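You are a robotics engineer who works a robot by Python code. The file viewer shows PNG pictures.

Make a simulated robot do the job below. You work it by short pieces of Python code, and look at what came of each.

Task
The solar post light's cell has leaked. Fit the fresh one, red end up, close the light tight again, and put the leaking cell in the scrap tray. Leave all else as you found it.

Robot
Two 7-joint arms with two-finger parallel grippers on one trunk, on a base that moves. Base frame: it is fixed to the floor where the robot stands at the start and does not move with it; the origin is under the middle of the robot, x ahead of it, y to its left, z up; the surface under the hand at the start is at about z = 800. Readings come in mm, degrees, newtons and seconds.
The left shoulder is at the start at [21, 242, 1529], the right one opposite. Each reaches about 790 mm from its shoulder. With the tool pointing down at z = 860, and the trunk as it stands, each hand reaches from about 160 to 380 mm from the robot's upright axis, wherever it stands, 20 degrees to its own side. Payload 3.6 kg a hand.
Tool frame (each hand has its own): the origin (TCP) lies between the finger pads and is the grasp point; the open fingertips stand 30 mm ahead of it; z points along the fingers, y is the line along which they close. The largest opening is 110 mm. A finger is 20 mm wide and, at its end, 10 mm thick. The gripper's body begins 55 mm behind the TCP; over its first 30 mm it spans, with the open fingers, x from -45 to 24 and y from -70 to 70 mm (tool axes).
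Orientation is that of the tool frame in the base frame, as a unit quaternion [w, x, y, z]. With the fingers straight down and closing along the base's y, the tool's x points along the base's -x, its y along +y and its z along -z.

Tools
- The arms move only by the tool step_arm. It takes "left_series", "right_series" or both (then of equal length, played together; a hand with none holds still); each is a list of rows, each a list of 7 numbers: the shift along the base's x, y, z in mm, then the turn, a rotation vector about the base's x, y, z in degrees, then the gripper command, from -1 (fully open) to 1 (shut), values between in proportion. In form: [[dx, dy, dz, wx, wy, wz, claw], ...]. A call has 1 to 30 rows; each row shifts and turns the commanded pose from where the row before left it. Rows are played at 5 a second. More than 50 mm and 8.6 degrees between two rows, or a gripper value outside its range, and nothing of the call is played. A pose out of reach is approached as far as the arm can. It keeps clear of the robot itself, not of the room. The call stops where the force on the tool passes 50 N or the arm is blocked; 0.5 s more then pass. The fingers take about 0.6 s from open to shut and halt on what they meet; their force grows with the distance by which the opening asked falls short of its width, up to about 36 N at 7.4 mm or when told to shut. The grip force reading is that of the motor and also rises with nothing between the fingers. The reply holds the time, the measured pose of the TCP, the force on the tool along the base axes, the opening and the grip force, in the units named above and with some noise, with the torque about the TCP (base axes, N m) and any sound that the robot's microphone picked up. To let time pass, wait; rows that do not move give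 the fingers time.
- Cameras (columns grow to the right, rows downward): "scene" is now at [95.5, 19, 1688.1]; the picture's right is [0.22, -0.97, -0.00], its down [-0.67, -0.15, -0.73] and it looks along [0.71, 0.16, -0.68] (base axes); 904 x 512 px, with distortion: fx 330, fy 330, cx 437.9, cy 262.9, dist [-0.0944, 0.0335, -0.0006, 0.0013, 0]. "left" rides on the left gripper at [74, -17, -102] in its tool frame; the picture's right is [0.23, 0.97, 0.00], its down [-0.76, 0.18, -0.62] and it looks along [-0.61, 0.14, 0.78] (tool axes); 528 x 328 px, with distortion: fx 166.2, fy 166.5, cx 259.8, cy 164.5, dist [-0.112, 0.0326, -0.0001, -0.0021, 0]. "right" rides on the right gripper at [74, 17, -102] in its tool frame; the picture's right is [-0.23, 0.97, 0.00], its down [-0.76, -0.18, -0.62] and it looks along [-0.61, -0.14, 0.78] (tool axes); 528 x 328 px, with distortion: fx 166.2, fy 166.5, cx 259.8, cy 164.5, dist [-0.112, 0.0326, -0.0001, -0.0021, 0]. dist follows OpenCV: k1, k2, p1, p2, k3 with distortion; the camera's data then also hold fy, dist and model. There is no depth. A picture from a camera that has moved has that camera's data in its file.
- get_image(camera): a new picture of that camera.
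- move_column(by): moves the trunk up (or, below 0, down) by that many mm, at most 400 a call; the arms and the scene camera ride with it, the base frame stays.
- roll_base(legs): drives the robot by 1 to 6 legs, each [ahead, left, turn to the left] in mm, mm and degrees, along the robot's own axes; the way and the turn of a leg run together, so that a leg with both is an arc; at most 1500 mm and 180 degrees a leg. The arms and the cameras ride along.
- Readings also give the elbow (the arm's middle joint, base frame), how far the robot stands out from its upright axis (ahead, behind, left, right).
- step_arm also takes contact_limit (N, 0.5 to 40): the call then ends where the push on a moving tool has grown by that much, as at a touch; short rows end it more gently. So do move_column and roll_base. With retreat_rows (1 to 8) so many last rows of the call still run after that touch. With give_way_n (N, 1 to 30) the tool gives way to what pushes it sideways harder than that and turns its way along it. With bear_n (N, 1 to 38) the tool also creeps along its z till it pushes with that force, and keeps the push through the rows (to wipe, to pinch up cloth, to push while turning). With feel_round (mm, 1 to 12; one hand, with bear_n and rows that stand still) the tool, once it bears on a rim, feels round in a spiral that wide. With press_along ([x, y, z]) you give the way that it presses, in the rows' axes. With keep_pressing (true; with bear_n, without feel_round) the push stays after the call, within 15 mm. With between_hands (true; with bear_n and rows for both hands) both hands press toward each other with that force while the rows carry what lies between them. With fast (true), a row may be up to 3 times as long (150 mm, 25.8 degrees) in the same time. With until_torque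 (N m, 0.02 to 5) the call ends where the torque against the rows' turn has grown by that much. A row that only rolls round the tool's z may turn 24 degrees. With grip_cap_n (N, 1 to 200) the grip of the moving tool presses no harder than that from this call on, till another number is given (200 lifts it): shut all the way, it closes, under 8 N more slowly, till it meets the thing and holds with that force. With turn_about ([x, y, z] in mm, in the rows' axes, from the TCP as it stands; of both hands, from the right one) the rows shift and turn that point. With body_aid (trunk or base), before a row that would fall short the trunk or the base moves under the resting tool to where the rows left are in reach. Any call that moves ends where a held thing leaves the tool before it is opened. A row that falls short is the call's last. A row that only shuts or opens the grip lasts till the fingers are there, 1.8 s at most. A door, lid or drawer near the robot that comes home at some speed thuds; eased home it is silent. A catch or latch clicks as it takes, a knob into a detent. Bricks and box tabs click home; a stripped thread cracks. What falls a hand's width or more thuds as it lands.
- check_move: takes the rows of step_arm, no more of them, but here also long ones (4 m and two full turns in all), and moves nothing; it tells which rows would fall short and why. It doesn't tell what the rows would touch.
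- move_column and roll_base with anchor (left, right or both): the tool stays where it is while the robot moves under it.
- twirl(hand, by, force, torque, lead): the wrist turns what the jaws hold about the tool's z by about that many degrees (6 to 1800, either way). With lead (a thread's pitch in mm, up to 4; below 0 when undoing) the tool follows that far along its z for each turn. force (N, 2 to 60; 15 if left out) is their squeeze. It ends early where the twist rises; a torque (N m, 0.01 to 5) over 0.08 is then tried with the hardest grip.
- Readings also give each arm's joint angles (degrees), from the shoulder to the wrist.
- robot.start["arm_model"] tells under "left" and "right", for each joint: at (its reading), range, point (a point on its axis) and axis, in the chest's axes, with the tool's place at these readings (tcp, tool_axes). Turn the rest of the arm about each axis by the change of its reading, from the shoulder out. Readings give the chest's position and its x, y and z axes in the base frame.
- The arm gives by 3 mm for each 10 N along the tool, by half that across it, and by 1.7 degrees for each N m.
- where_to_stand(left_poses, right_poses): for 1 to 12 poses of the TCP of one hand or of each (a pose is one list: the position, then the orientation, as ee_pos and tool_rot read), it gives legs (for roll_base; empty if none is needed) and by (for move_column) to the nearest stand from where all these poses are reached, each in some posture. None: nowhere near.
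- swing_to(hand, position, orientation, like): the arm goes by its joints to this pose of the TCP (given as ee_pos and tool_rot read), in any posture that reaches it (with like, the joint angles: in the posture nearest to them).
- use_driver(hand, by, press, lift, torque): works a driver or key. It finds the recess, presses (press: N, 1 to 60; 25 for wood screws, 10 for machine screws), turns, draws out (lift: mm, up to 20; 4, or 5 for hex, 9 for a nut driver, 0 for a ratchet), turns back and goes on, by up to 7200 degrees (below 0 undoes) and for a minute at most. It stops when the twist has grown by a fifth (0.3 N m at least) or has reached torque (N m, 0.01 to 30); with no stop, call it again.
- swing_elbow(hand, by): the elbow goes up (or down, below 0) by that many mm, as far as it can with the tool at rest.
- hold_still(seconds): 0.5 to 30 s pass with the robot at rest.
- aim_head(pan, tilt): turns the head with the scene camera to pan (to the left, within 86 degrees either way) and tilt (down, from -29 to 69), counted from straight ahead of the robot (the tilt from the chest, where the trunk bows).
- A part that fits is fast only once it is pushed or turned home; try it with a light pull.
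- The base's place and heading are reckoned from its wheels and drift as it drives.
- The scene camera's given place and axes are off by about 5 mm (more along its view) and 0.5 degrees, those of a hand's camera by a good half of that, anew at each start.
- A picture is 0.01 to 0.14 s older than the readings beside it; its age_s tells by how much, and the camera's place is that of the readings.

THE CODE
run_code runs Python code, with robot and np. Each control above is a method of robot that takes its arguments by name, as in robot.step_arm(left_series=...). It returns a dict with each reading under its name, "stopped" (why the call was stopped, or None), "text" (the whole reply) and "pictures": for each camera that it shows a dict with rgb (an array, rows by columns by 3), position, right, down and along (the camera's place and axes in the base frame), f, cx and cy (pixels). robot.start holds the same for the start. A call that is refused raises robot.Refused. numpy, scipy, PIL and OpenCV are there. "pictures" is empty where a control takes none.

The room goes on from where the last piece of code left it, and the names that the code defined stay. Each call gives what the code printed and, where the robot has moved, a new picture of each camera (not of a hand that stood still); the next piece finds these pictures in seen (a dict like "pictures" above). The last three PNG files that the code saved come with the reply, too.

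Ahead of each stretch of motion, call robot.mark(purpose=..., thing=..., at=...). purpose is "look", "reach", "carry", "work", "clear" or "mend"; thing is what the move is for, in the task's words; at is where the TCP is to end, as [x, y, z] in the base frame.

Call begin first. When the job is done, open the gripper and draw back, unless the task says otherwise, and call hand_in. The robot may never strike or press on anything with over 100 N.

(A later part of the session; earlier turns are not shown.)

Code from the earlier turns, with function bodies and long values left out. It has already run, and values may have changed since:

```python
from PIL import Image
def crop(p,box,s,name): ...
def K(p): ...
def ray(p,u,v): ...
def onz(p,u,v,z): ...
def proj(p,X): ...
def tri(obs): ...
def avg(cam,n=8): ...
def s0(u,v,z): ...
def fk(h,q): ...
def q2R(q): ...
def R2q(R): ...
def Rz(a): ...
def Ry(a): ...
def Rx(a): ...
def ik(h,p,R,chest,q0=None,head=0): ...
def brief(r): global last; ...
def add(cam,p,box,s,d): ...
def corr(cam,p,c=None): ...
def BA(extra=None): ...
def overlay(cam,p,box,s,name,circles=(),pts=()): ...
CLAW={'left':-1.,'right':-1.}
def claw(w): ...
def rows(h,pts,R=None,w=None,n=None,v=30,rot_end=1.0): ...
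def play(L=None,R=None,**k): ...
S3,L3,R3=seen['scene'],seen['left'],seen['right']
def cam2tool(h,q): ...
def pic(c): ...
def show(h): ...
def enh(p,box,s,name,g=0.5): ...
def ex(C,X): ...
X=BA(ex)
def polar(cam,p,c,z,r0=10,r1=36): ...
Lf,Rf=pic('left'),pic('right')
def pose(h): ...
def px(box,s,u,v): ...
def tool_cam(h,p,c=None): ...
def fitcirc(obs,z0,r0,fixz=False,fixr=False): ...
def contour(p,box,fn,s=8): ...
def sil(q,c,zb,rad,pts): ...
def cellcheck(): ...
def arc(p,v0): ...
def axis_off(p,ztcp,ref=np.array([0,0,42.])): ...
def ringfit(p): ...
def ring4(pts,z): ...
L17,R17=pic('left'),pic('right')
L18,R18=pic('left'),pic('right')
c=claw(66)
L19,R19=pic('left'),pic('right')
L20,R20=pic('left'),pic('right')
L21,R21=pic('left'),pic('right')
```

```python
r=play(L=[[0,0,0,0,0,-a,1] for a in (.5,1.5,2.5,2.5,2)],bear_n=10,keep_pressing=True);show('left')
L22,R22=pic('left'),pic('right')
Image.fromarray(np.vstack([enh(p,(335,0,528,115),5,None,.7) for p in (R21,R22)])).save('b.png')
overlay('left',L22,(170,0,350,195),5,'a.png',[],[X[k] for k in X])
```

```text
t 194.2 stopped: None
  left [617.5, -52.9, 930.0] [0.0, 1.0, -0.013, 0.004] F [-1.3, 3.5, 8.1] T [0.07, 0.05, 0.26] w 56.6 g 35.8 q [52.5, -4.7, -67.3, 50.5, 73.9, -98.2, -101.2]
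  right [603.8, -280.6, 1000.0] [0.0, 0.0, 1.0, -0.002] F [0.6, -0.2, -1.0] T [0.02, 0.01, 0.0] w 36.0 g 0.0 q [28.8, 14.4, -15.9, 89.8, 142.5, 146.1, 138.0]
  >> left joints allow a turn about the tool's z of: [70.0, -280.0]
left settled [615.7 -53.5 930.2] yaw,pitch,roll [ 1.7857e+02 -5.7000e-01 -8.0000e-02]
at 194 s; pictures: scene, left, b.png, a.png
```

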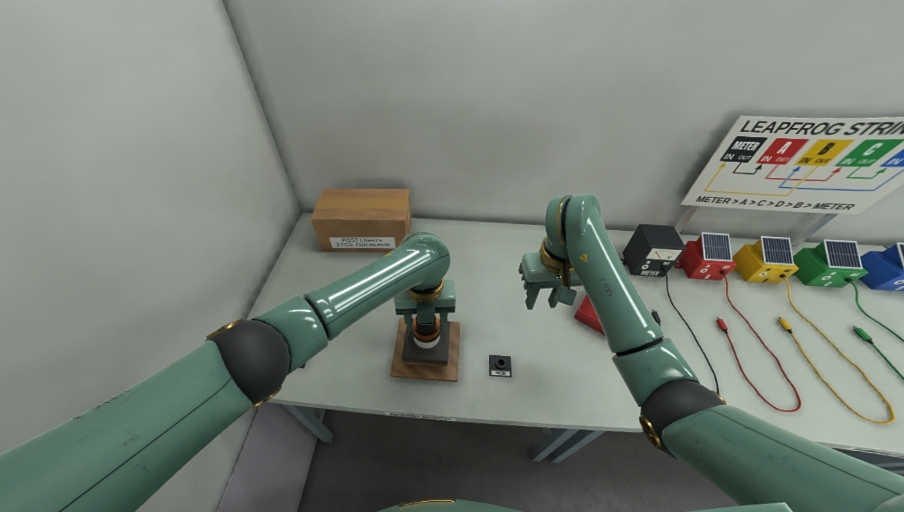

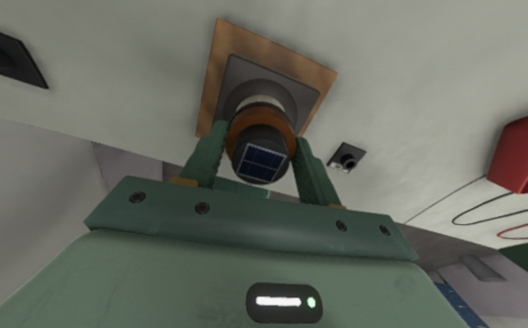

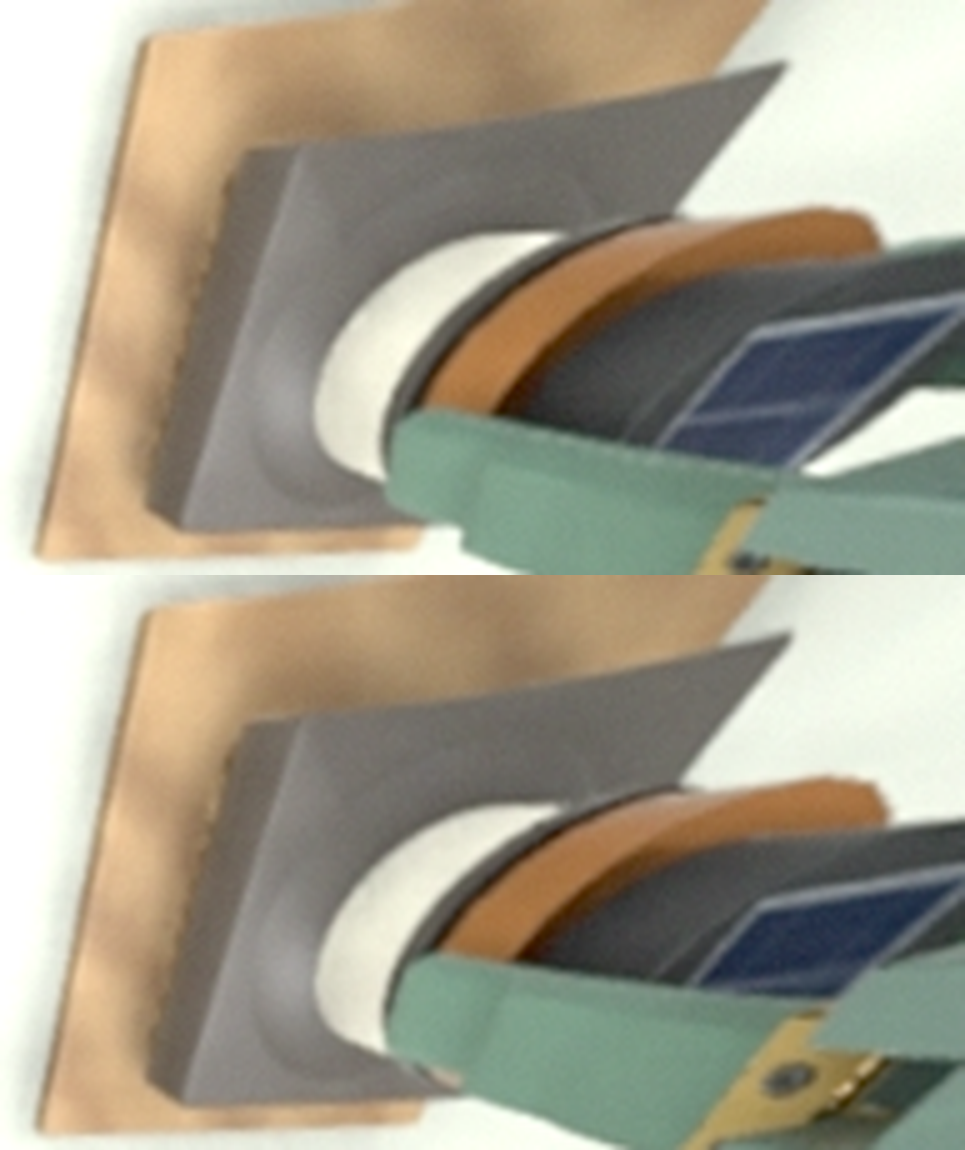

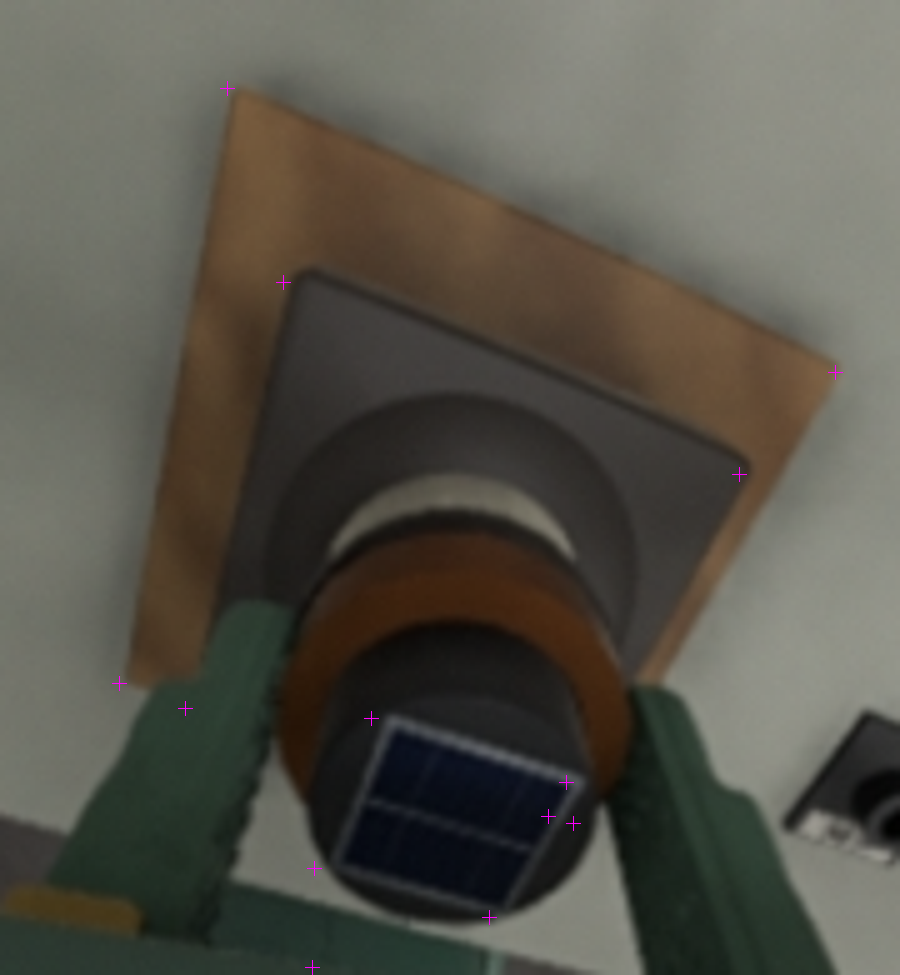

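```python
robot.mark(purpose="clear",thing="solar post light",at=[560,150,1020])
p,_=pose('left');CLAW['left']=claw(80)
Ls=[[0,0,3,0,0,0,claw(80)]]+rows('left',[[p[0],p[1],975],[603,-10,1008],[560,150,1020]],w=110,n=11)
Rs=[[0,0,0,0,0,0,CLAW['right']]]+rows('right',[575,-280,1005],w=110,n=11)
t=robot.check_move(left_series=Ls,right_series=Rs)['text'];print(t)
if t.startswith('every'):
    r=play(L=Ls,R=Rs)
    RF,SF=pic('right'),pic('scene')
    Image.fromarray(np.vstack([enh(R3,(365,30,505,110),7,None,.7),enh(RF,(385,45,525,135),7,None,.7)])).save('b.png')
    Image.fromarray(np.hstack([enh(q,(380,295,520,420),5,None,.9) for q in (S3,SF)])).save('a.png')
    crop(RF,(95,90,215,200),7,'c.png')
```

```text
every row is in reach
t 197.0 stopped: None
  left [559.6, 150.5, 1017.6] [0.005, 1.0, -0.02, 0.002] F [-0.4, 0.2, -0.3] T [0.01, 0.04, -0.04] w 107.7 g 0.0 q [46.9, 36.9, -59.4, 102.8, 96.4, -118.7, -88.0]
  right [575.9, -281.3, 1002.6] [-0.001, 0.0, 1.0, -0.001] F [-0.6, -0.8, 0.0] T [-0.01, 0.0, 0.0] w 110.0 g 0.1 q [24.7, 17.4, -17.0, 97.7, 141.7, 150.9, 137.7]
  >> left joints allow a turn about the tool's z of: [80.0, -260.0]
  >> right joints allow a turn about the tool's z of: [70.0, -330.0]
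at 197 s; pictures: scene, right, left, b.png, a.png, c.png
```

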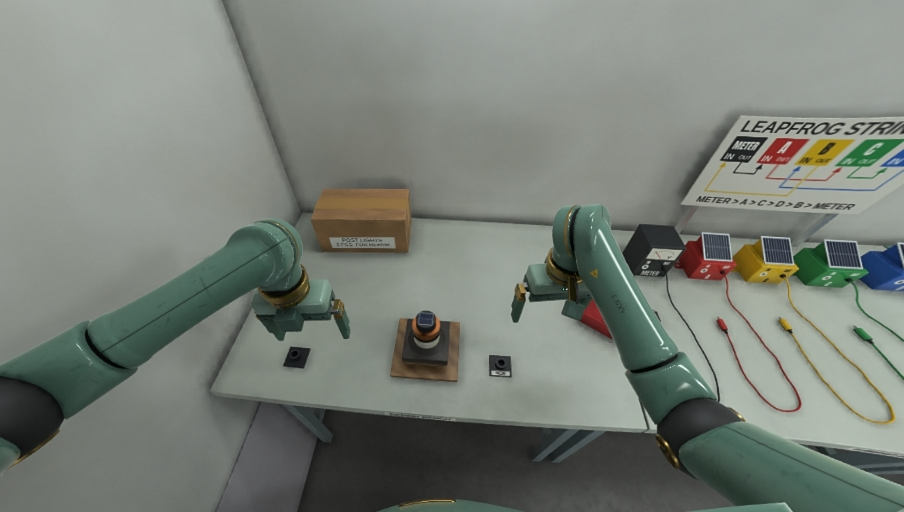

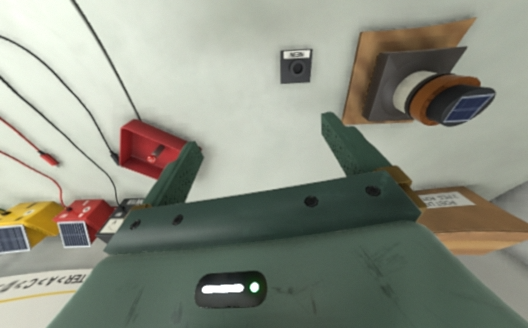

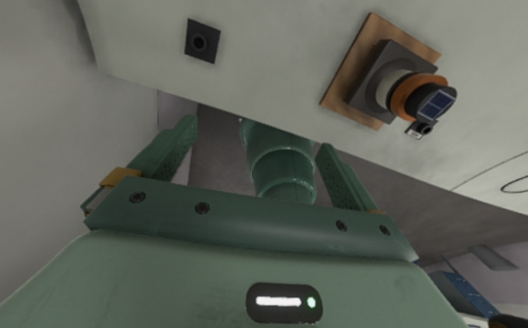

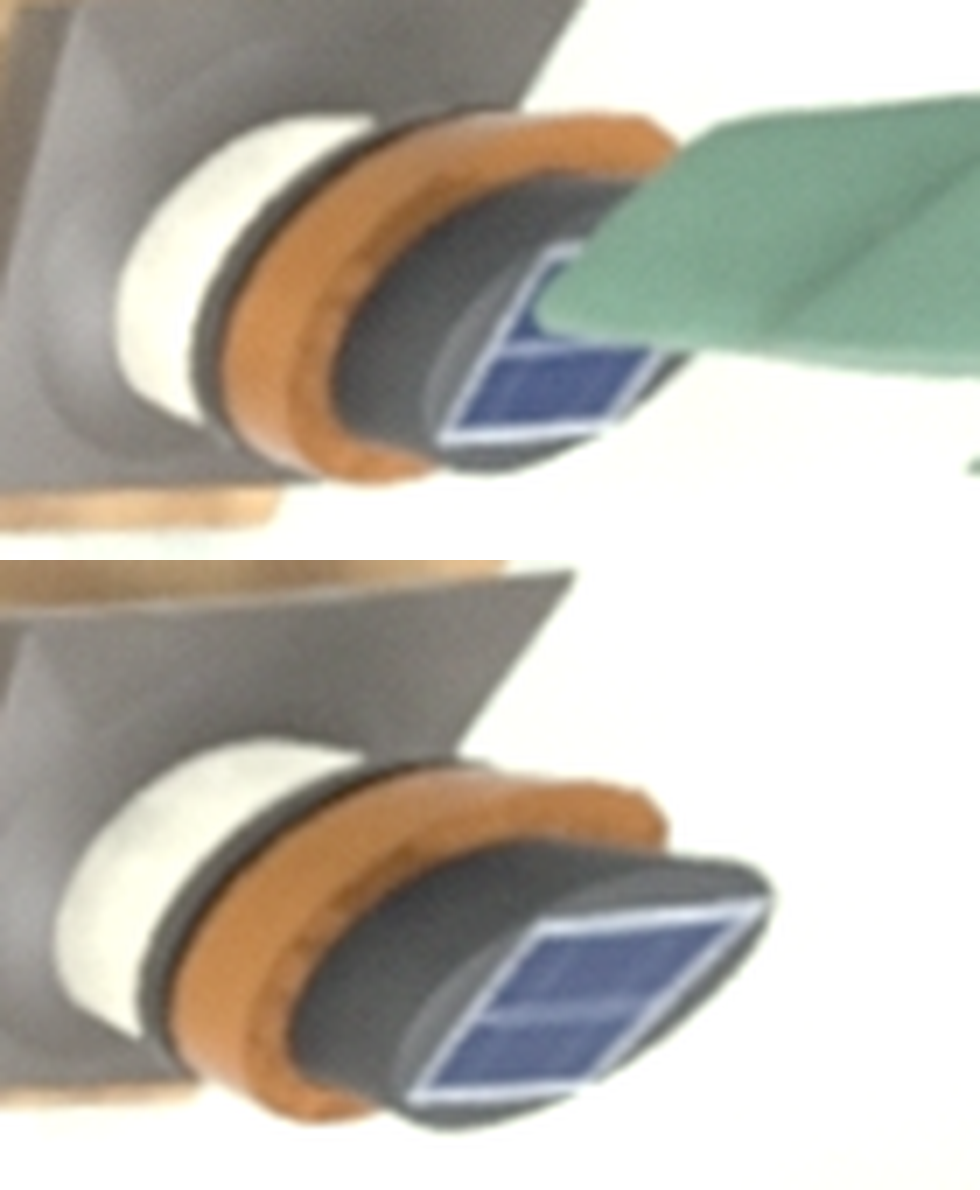

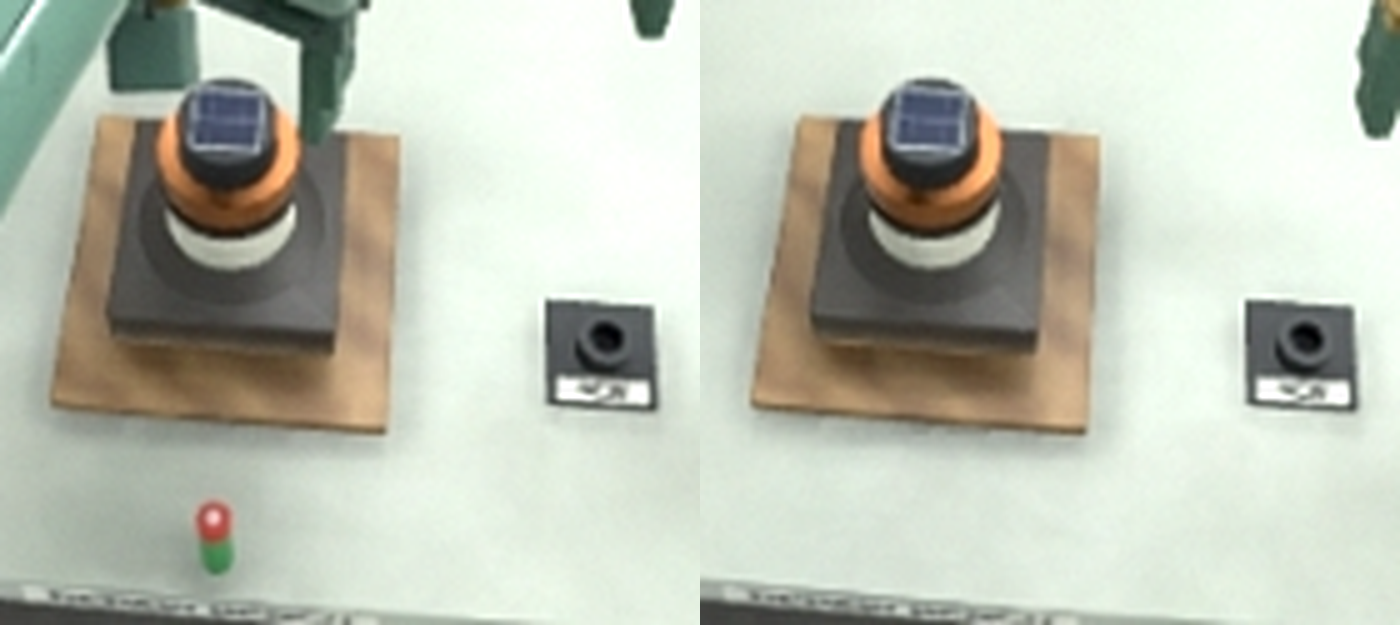

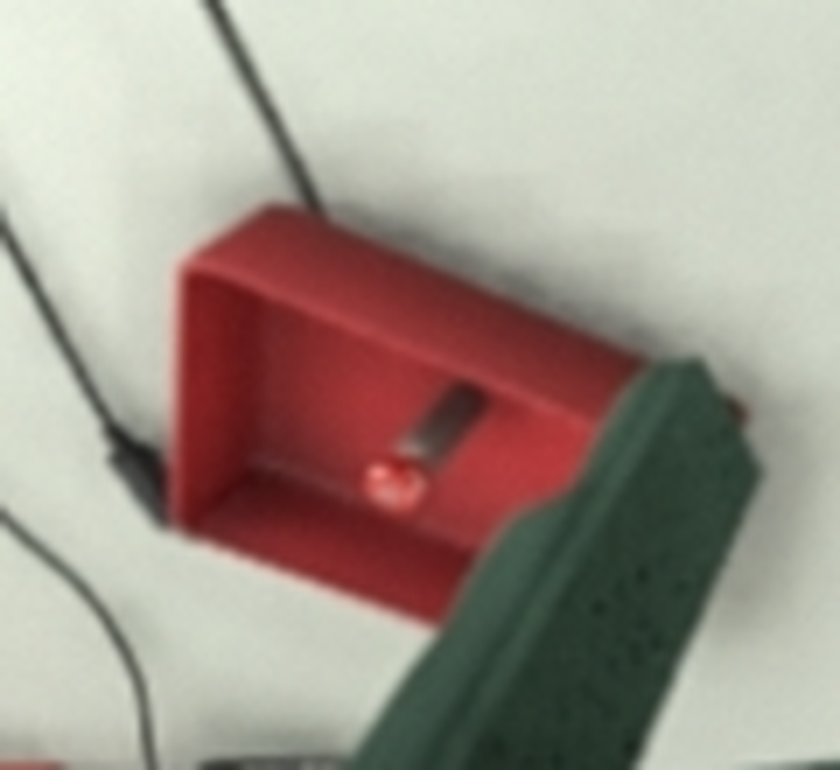

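Request:
hand_in()

```text
Handed in.
```

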